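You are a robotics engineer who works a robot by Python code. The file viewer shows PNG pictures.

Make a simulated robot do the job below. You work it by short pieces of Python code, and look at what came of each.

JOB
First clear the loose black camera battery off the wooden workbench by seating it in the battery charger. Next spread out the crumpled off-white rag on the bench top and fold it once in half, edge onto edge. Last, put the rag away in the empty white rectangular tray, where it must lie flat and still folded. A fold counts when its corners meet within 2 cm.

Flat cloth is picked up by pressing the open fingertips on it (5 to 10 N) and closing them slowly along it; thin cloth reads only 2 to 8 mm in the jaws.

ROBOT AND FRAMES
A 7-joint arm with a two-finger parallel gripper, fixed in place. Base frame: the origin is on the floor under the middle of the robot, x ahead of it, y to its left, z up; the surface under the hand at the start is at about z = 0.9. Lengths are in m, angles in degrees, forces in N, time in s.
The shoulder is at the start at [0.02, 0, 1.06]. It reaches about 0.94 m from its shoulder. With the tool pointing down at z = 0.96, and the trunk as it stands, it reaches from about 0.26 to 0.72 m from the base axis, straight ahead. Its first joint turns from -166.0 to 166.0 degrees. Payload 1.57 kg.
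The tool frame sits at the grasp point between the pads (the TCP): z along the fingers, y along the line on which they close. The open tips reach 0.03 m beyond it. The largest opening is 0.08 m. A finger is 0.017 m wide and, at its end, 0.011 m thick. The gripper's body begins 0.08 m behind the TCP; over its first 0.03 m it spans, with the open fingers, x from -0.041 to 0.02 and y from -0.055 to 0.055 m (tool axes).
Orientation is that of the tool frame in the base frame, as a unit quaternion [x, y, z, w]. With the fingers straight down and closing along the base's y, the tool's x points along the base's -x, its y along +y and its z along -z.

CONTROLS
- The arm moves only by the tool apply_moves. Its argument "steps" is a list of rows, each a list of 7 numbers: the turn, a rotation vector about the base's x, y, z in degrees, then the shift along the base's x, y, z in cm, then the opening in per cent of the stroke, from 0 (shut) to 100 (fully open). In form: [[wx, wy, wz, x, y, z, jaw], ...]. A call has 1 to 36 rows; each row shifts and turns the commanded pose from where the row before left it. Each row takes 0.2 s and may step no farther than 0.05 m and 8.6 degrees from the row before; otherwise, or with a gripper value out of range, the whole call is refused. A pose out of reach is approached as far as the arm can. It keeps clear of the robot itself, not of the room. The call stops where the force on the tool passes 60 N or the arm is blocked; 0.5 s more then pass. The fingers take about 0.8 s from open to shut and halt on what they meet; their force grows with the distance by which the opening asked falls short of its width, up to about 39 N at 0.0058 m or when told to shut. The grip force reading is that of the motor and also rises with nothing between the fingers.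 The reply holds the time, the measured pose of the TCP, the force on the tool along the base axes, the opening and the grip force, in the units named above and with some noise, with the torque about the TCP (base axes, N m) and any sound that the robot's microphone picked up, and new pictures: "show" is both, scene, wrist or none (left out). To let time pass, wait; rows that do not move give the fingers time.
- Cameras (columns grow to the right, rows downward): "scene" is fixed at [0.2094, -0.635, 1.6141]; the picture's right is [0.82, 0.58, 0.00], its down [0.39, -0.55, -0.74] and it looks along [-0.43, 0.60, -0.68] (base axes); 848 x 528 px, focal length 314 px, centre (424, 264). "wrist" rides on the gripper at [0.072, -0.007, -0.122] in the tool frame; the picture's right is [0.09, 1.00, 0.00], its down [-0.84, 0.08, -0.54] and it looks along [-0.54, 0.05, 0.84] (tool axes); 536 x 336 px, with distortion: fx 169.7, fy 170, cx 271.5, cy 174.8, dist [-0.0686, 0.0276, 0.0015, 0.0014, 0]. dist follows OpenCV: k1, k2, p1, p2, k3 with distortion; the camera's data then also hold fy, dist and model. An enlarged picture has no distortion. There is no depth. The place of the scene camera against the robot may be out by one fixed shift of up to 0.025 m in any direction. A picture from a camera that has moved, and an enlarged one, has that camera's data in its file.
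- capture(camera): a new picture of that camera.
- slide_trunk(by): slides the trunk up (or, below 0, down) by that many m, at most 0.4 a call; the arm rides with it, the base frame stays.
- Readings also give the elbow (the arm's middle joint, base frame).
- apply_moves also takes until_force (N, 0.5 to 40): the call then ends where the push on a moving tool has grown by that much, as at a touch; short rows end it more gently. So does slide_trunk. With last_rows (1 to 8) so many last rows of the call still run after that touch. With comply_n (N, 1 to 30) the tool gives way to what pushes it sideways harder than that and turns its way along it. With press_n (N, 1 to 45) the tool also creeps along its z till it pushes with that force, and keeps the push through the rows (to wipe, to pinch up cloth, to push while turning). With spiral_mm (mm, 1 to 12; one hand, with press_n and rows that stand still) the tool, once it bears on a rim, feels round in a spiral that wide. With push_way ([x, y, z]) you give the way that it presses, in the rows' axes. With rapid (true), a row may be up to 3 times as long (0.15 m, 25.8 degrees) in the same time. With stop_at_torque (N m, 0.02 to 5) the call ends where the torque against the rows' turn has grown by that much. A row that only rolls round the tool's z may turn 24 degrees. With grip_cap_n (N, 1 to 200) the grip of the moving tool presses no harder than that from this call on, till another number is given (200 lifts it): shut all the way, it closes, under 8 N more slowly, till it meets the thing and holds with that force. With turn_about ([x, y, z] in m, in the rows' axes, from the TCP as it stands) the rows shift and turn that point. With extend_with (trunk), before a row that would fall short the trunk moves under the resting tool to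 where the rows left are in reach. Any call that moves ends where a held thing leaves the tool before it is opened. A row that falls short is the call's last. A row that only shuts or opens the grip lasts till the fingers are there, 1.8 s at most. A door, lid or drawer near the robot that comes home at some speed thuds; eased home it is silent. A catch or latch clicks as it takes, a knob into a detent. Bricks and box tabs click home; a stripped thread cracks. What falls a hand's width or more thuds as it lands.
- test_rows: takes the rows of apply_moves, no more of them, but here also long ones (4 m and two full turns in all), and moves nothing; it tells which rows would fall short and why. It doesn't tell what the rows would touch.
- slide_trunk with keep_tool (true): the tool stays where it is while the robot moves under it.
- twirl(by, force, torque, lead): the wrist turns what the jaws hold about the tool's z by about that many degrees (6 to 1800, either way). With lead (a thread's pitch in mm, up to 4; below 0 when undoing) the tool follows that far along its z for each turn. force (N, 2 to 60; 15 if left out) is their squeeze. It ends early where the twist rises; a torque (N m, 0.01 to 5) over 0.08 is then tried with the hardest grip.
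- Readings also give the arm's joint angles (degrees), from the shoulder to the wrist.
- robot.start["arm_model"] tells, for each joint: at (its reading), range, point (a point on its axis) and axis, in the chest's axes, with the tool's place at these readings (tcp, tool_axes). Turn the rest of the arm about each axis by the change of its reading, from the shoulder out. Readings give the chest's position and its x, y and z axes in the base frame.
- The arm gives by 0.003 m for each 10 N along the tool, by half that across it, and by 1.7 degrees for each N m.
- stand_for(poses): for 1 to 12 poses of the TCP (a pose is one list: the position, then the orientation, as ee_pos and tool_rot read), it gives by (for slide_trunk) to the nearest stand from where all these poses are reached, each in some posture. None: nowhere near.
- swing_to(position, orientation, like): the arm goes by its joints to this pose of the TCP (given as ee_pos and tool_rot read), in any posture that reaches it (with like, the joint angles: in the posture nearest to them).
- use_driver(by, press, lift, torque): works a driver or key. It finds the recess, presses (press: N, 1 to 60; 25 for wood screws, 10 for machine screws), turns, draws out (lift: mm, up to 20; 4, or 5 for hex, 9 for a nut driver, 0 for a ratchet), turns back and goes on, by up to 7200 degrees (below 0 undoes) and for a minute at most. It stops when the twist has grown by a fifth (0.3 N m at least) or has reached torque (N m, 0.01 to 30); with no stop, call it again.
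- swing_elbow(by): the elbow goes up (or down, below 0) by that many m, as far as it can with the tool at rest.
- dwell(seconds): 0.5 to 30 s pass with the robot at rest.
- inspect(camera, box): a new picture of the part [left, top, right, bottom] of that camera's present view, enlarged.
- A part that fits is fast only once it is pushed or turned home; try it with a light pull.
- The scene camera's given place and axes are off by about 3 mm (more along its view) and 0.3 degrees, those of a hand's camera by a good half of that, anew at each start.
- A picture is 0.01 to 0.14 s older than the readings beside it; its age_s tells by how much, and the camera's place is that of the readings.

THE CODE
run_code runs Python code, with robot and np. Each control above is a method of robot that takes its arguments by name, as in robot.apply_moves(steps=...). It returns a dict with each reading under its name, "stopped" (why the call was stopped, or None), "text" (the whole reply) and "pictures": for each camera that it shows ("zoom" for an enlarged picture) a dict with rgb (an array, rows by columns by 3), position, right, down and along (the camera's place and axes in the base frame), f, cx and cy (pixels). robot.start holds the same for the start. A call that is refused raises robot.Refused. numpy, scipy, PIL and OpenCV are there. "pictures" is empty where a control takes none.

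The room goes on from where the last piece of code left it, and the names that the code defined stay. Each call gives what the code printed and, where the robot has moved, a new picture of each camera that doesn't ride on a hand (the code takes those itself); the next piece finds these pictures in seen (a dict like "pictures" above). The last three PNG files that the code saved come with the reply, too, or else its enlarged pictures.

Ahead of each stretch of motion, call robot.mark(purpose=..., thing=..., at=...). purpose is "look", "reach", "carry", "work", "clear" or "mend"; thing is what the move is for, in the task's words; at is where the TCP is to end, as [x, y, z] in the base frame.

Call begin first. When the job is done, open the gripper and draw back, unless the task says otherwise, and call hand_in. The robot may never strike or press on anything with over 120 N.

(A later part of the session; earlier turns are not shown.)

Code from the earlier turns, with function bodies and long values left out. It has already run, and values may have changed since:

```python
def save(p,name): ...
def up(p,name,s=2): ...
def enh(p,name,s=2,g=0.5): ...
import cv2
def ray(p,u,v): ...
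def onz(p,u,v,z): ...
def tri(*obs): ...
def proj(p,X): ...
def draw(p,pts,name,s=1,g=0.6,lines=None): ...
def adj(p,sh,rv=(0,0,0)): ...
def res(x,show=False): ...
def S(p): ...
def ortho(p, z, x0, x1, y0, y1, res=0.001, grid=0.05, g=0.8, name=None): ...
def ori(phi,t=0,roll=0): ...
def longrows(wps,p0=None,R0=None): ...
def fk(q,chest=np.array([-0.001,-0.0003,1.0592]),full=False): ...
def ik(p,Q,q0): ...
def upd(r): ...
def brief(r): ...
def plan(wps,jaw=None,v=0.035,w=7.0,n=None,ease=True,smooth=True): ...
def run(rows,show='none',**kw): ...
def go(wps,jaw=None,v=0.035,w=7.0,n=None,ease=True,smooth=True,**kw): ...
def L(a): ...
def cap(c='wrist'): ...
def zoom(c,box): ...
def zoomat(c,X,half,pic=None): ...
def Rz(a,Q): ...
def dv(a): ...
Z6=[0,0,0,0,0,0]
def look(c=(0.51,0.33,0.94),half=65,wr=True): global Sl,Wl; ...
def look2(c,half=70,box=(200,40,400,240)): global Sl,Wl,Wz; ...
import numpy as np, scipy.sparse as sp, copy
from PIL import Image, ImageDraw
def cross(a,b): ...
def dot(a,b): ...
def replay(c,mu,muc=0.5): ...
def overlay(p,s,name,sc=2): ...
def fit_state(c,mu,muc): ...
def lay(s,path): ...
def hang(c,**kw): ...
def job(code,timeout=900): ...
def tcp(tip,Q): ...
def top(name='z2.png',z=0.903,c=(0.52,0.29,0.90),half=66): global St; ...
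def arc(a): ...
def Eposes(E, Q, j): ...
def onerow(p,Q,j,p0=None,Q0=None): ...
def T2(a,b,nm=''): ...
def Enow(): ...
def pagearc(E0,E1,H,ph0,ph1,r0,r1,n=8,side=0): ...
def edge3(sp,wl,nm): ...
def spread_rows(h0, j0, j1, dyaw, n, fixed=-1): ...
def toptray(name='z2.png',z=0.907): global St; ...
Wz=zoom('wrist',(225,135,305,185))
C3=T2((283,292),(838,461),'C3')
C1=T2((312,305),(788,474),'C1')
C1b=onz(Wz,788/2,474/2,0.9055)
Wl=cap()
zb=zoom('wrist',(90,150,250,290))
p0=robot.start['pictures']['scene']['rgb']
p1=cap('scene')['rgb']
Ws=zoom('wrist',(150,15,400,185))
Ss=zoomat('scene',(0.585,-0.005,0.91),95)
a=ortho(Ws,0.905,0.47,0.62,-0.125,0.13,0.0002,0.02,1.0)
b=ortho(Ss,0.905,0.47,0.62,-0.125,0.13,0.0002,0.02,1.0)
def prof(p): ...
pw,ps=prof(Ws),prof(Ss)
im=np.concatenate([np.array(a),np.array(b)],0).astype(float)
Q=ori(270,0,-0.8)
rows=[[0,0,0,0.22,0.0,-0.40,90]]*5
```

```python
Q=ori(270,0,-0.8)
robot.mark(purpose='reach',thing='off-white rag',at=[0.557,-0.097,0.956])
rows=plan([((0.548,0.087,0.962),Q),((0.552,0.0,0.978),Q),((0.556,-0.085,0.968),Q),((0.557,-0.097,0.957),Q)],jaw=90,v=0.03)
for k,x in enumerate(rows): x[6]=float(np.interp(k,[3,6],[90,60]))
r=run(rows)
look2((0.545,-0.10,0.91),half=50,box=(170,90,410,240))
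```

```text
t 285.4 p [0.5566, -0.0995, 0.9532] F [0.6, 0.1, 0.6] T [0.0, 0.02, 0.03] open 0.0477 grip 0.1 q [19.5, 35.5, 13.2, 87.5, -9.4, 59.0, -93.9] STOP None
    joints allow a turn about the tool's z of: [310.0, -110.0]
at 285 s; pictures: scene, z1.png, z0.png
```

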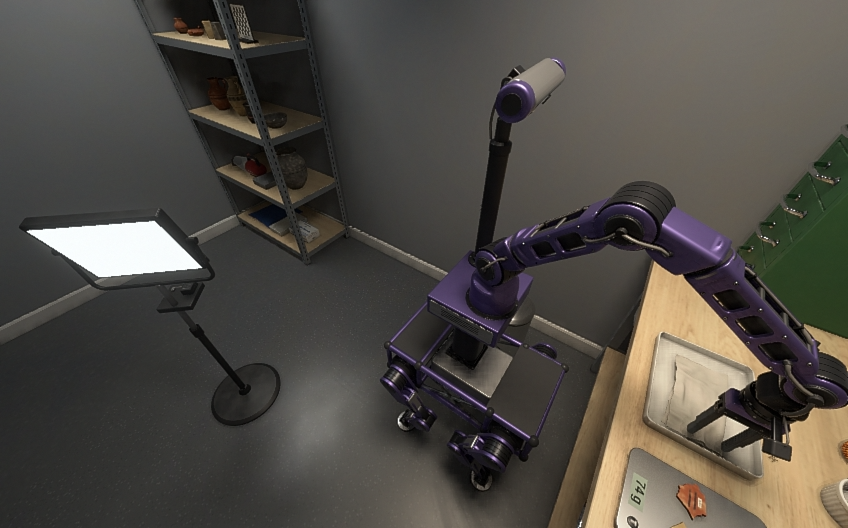

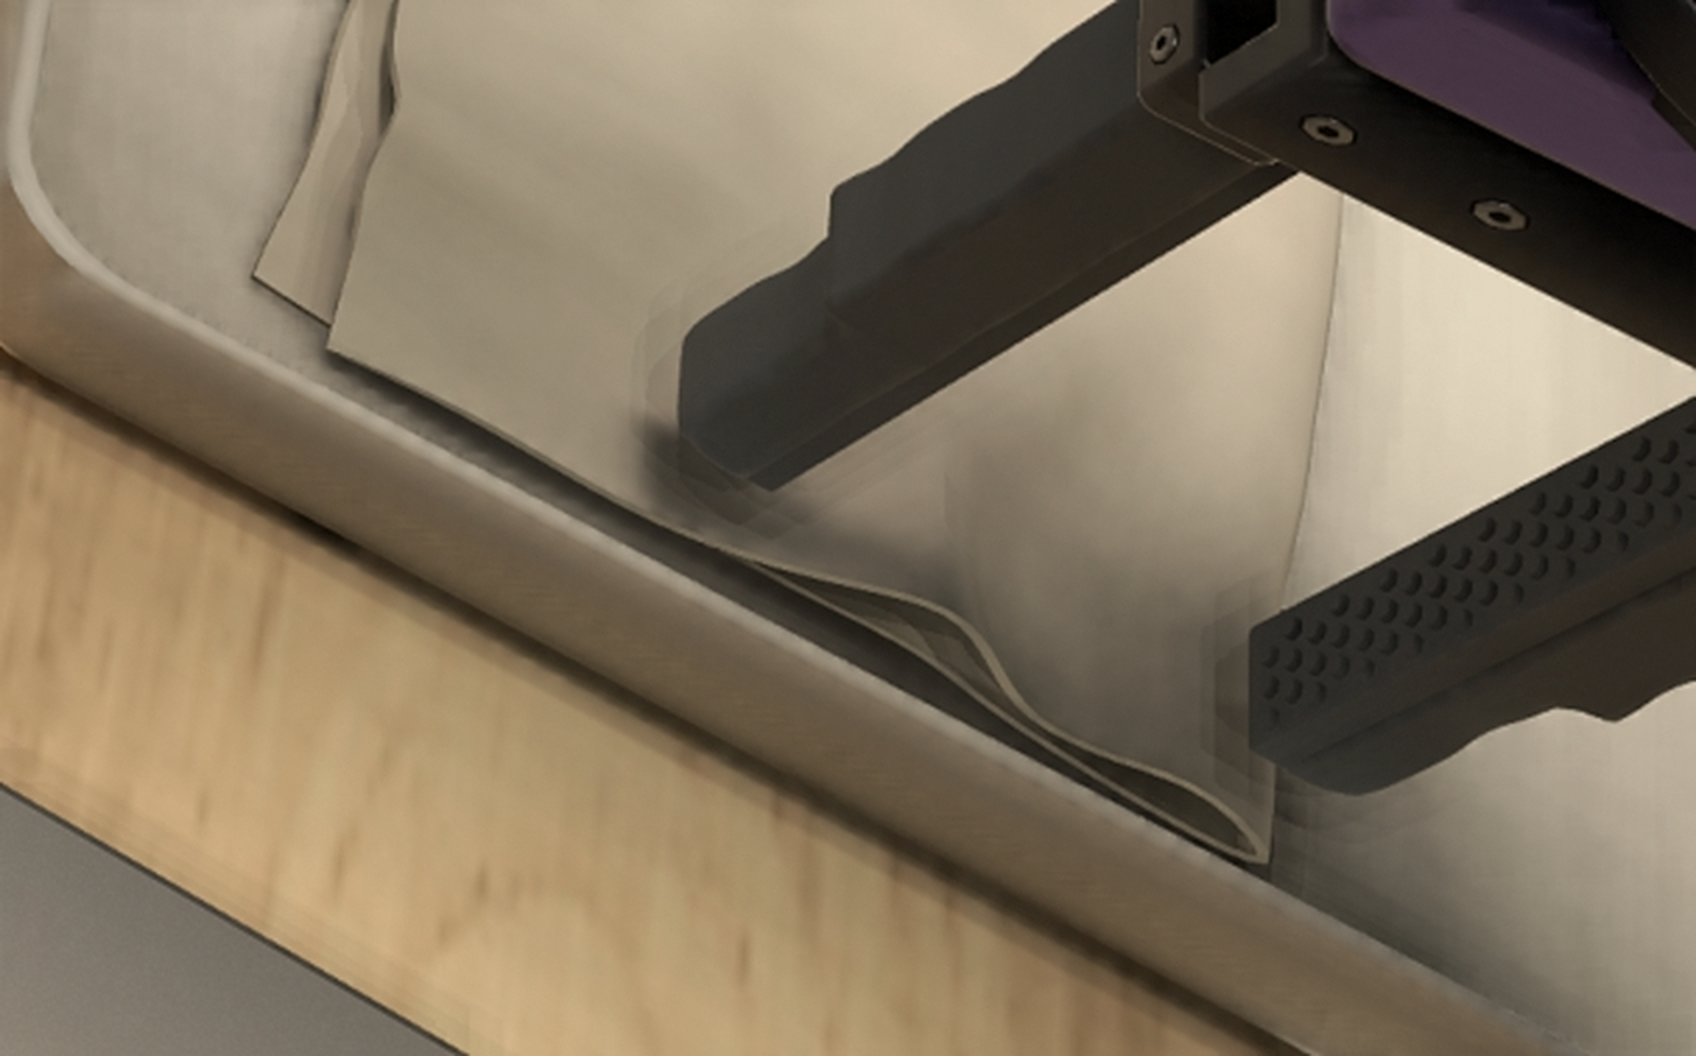

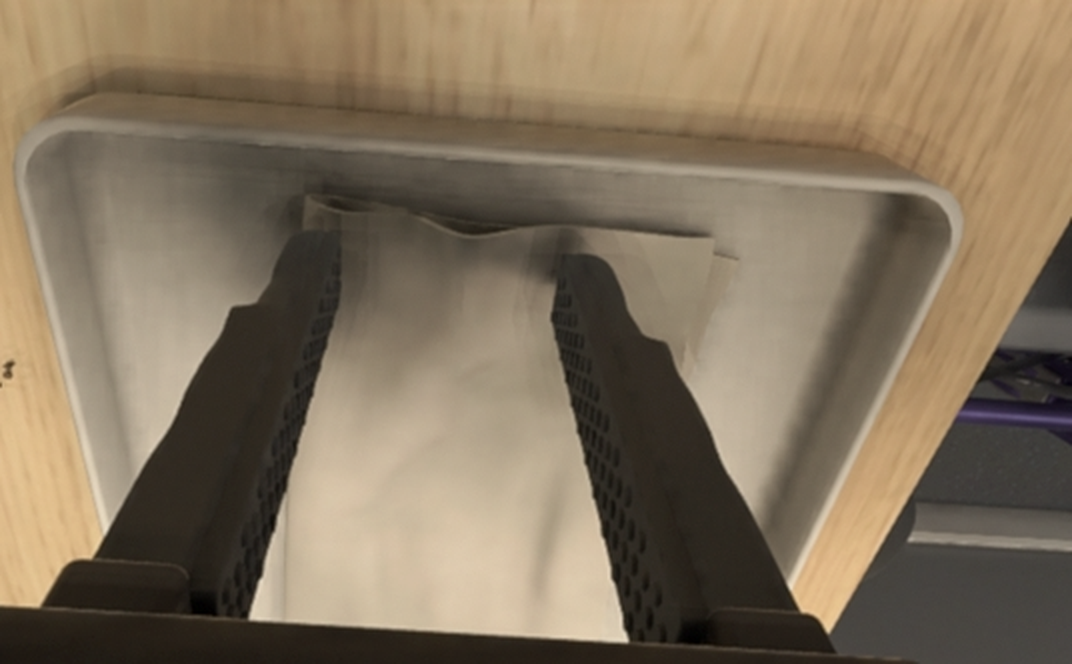

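```python
robot.mark(purpose='work',thing='off-white rag',at=[0.552,-0.097,0.937])
r=run([[0,0,0,-0.03,0.1,-0.45,60]]*2+[[0,0,0,0,0,-0.25,60]]*5,until_force=3)
r=run([Z6+[60]]*2+spread_rows(180,60,71,0,2)+[Z6+[71]]*4,press_n=7)
look2((0.545,-0.10,0.91),half=50,box=(170,90,410,240))
```

```text
t 287.3 p [0.5567, -0.0954, 0.9371] F [-0.5, 0.2, 1.1] T [-0.01, -0.01, 0.0] open 0.0474 grip 0.1 q [19.1, 36.5, 13.1, 88.7, -9.8, 56.8, -93.2] STOP stopped in row 7: the force on the tool changed by as much as was asked; the commanded pose now lies on the row's line, as far along as the tool got
    joints allow a turn about the tool's z of: [310.0, -110.0]
    stopped in row 7: the force on the tool changed by as much as was asked; the commanded pose now lies on the row's line, as far along as the tool got
t 289.1 p [0.5539, -0.0967, 0.9368] F [1.5, -0.3, 6.7] T [-0.05, -0.18, 0.01] open 0.0566 grip 0.0 q [19.6, 35.9, 13.3, 89.8, -9.5, 55.7, -93.6] STOP None
    mean force: [1.59, 0.42, 6.55]
    joints allow a turn about the tool's z of: [310.0, -110.0]
at 289 s; pictures: scene, z1.png, z0.png
```

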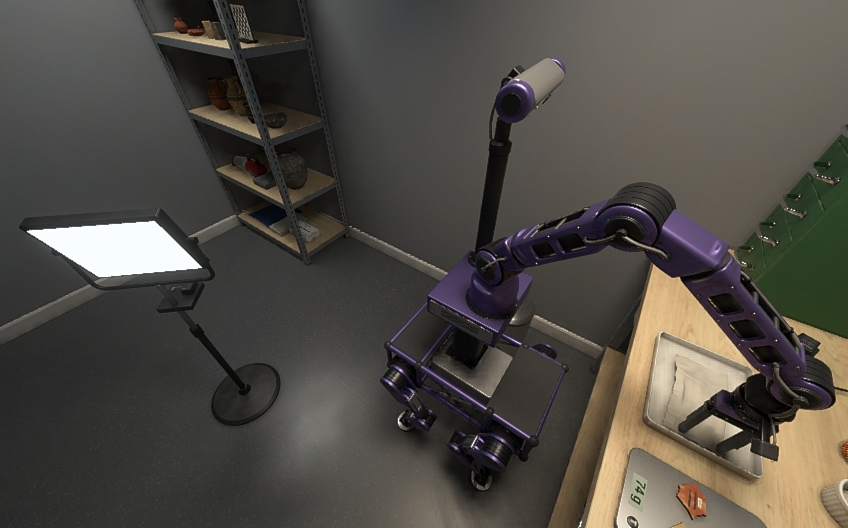

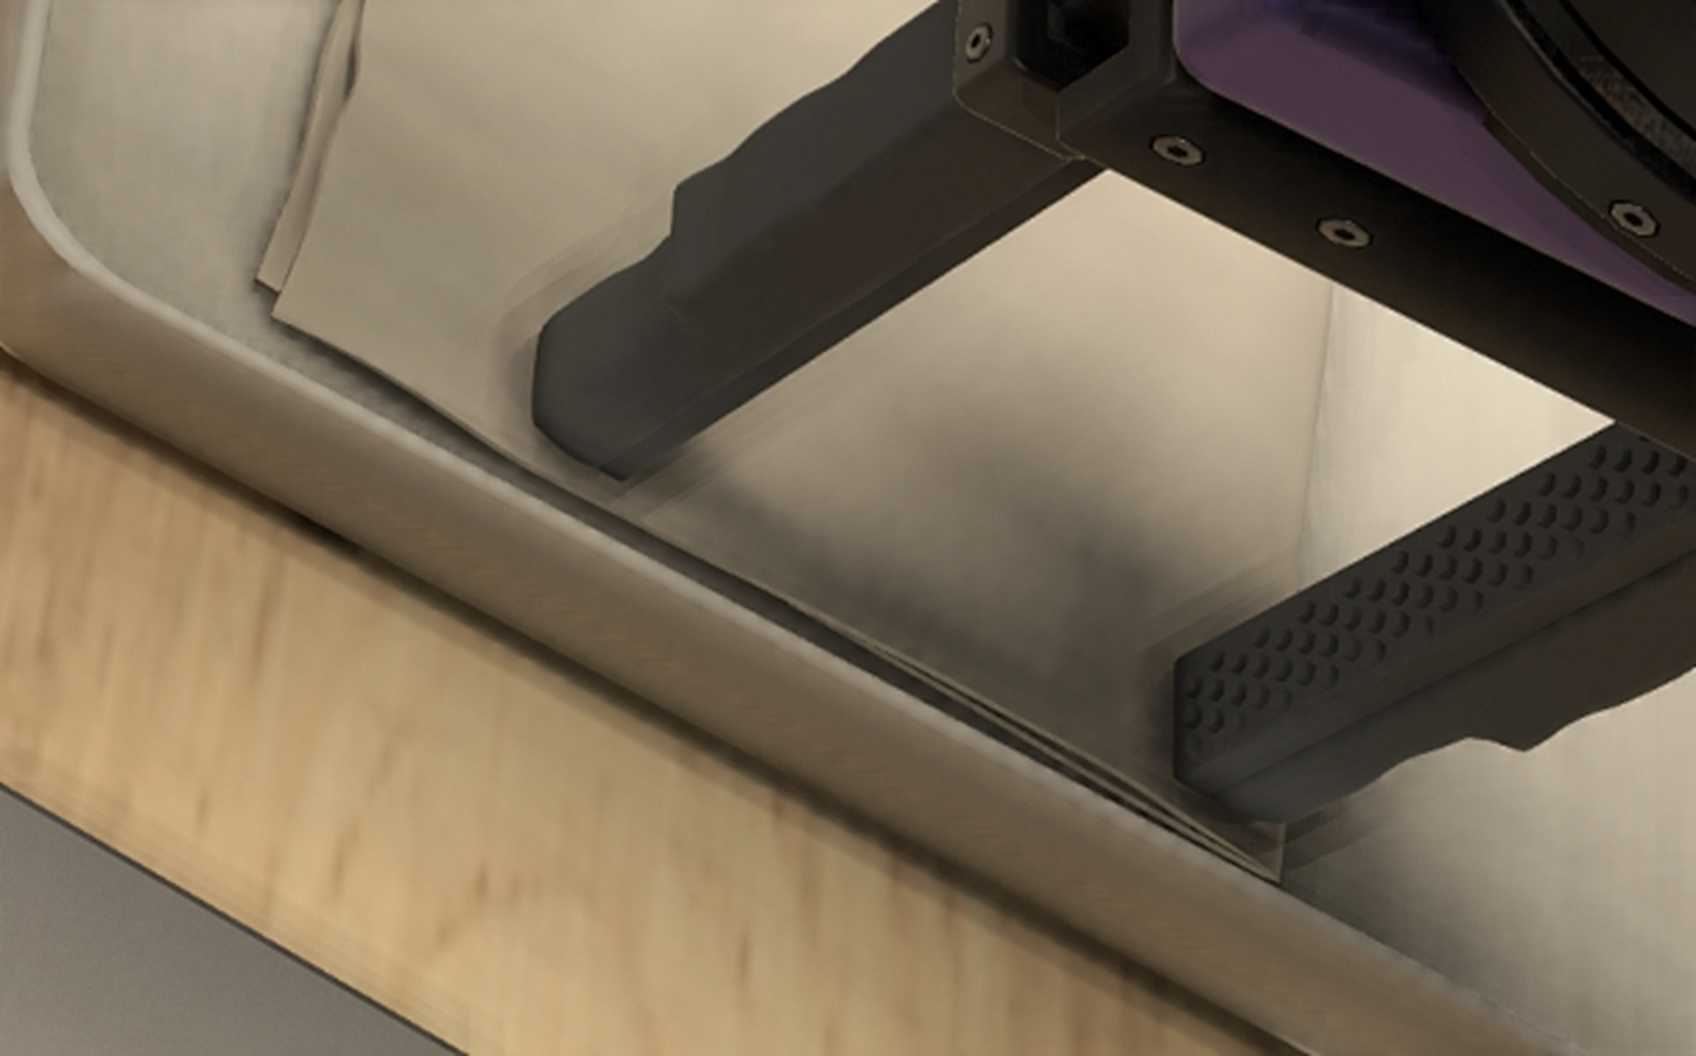

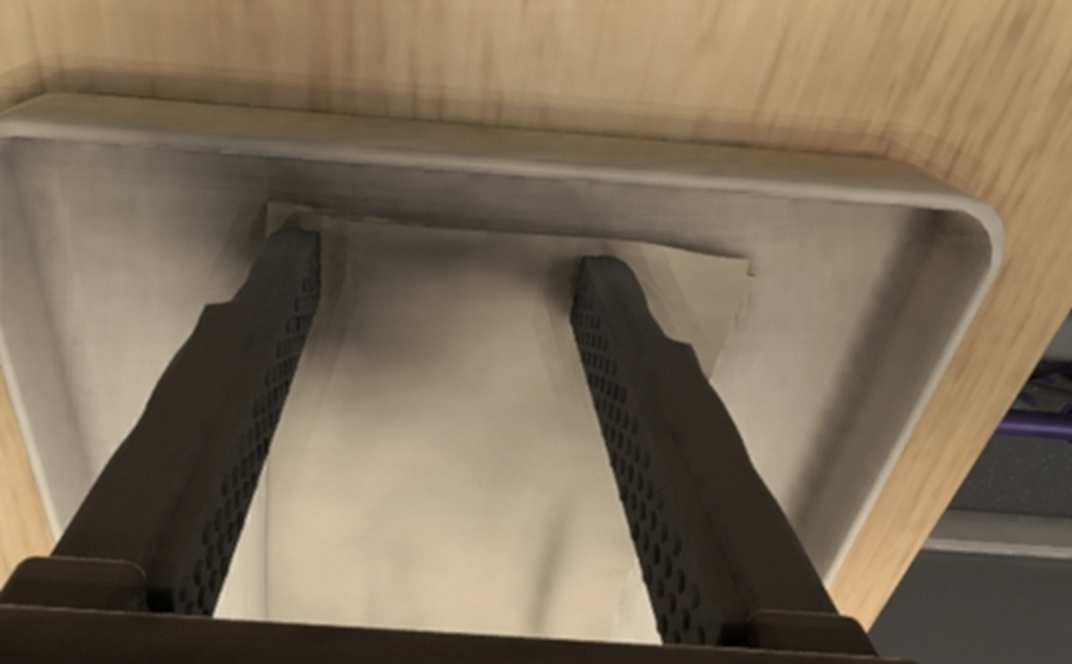

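```python
robot.mark(purpose='clear',thing='off-white rag',at=[0.46,0.03,1.15])
rows=plan([((0.553,-0.0965,0.962),ori(270)),((0.525,-0.06,1.05),ori(270)),((0.46,0.03,1.15),ori(270))],jaw=71,v=0.04)
z=np.cumsum([x[5] for x in rows]); k0=int(np.argmax(z>3.5))
for k,x in enumerate(rows): x[6]=float(np.interp(k,[k0-1,k0+1],[71,100]))
r=run(rows)
Sl=zoomat('scene',(0.545,-0.02,0.91),88); enh(Sl,'z1.png',2,0.9)
Ws=zoom('wrist',(140,0,380,160))
a=ortho(Ws,0.905,0.46,0.62,-0.135,0.14,0.00022,0.02,1.0); b=ortho(Sl,0.905,0.46,0.62,-0.135,0.14,0.00022,0.02,1.0)
im=np.concatenate([np.array(a),np.array(b)],0).astype(float); Image.fromarray(np.clip((im-70)/(230-70)*255,0,255).astype(np.uint8)).save('z2.png')
enh(zoomat('scene',(0.70,0.31,0.93),52),'z0.png',1,0.7)
```

```text
t 291.4 p [0.4578, 0.0318, 1.1466] F [0.0, -0.6, -0.5] T [-0.03, 0.04, 0.01] open 0.0796 grip 0.1 q [12.6, 9.5, 19.3, 93.1, -3.5, 78.6, -82.7] STOP None
    joints allow a turn about the tool's z of: [260.0, -90.0]
at 291 s; pictures: scene, z1.png, z2.png, z0.png
```

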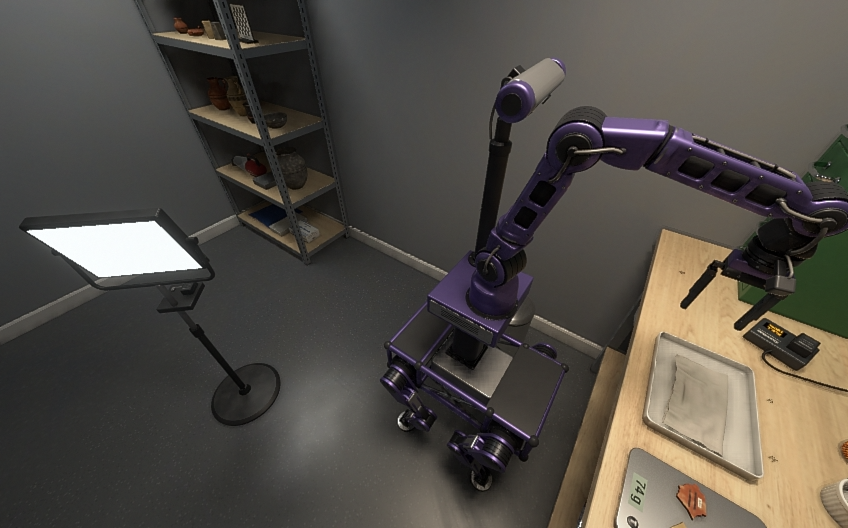

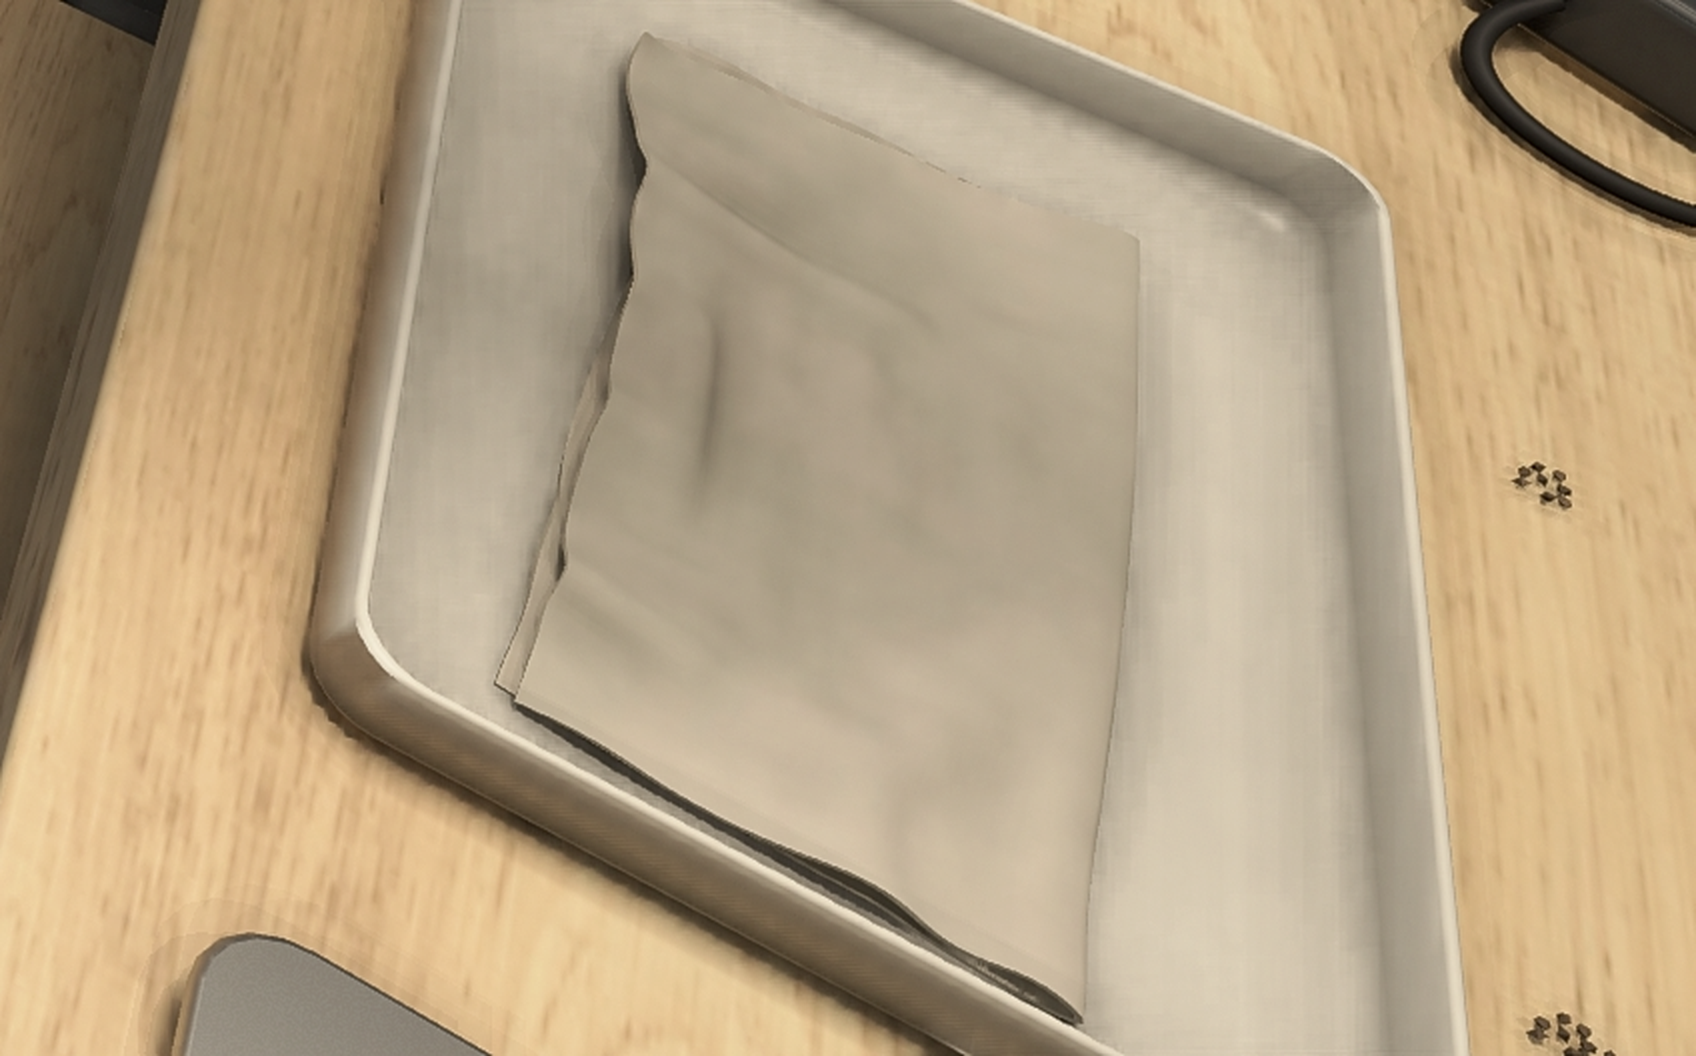

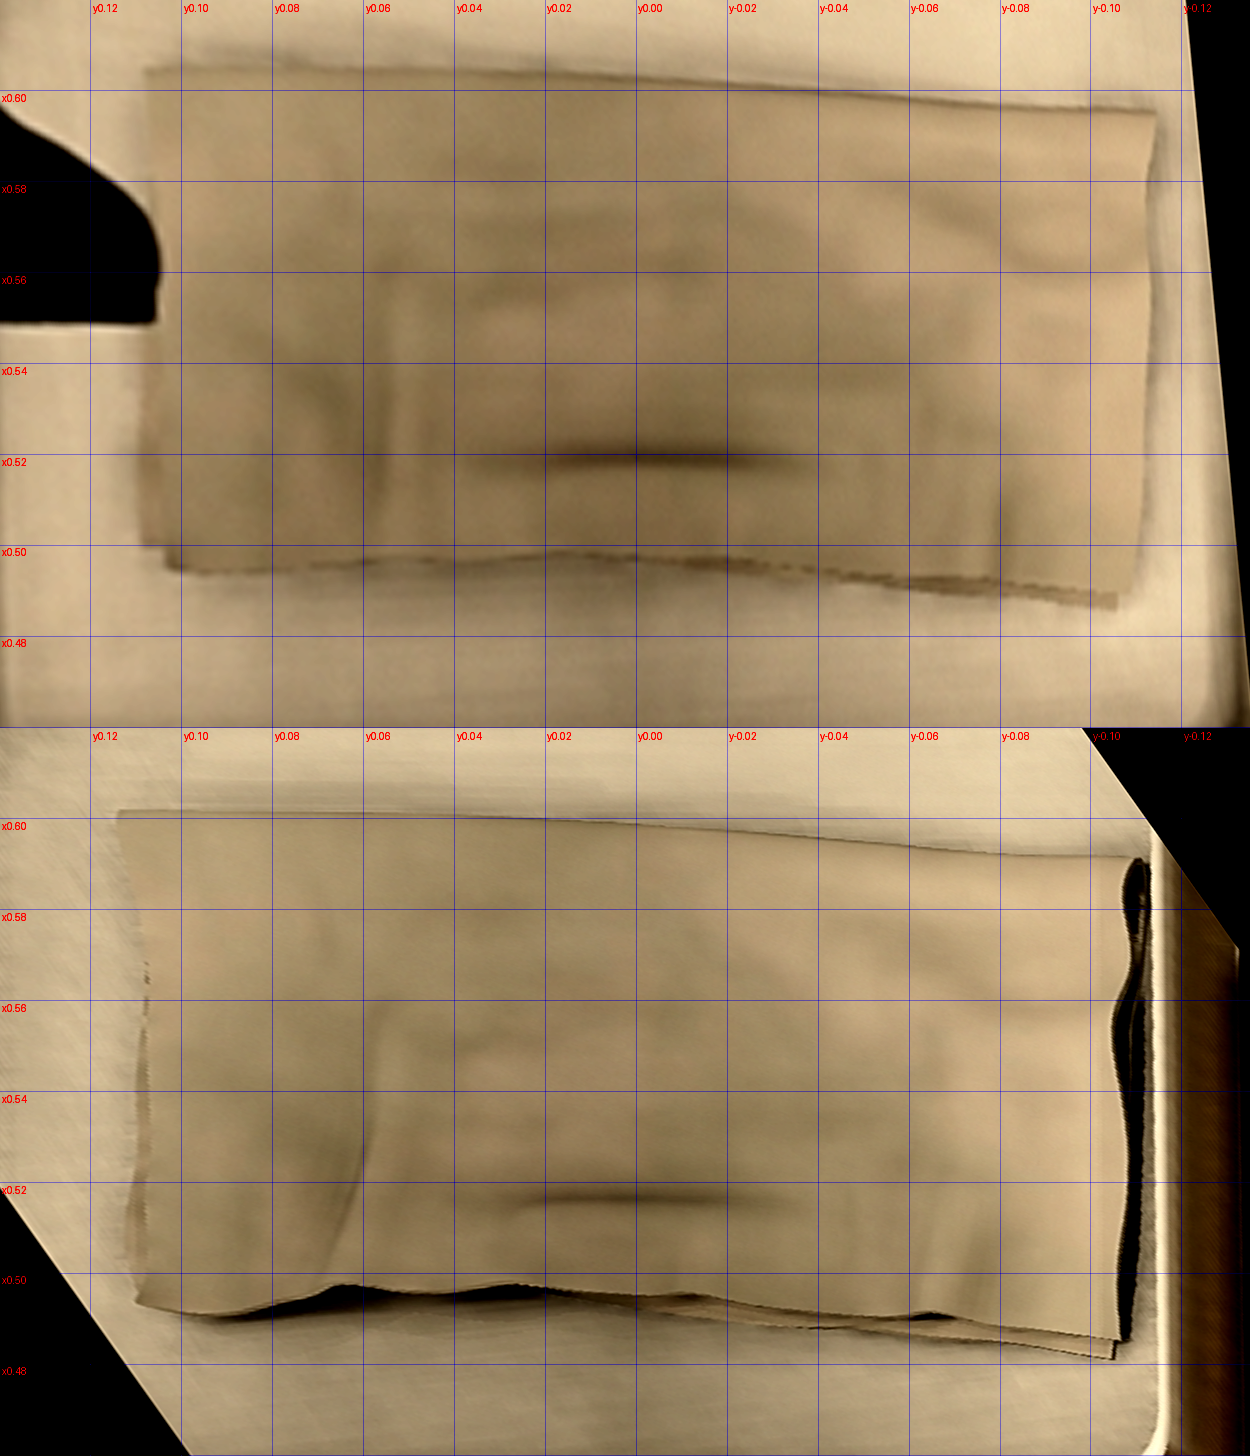

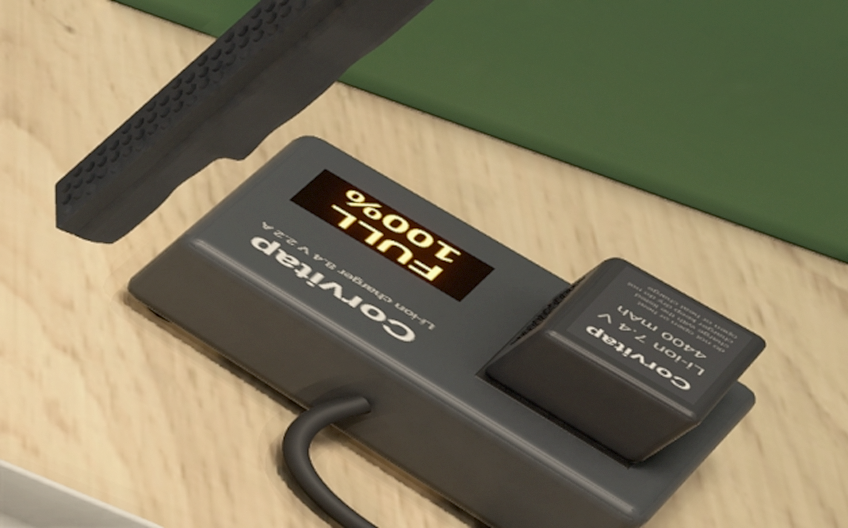

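```python
Wc=zoom('wrist',(180,100,340,200))
ortho(Wc,0.902,0.40,0.66,0.09,0.26,0.0003,0.02,1.0,'z2.png')
```

```text
at 291 s; pictures: z2.png
```

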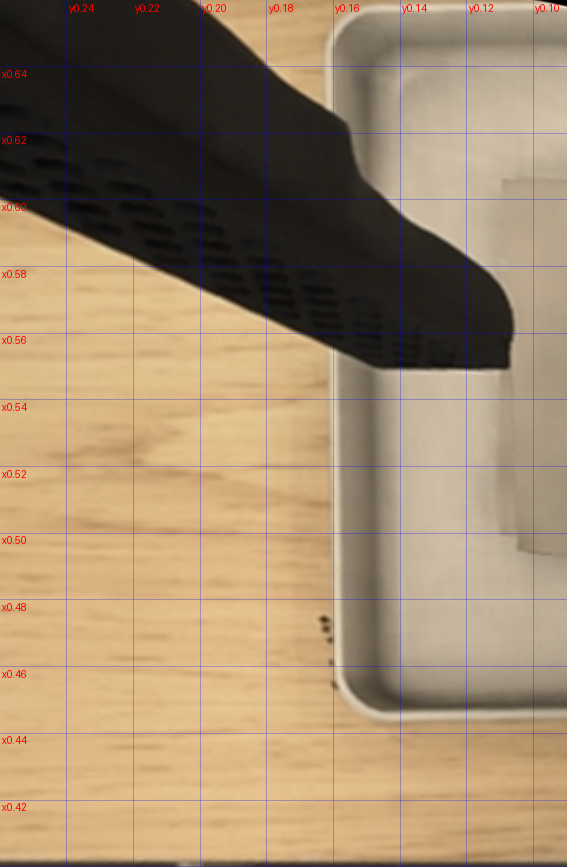

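Request:
hand_in()

```text
Handed in.
```

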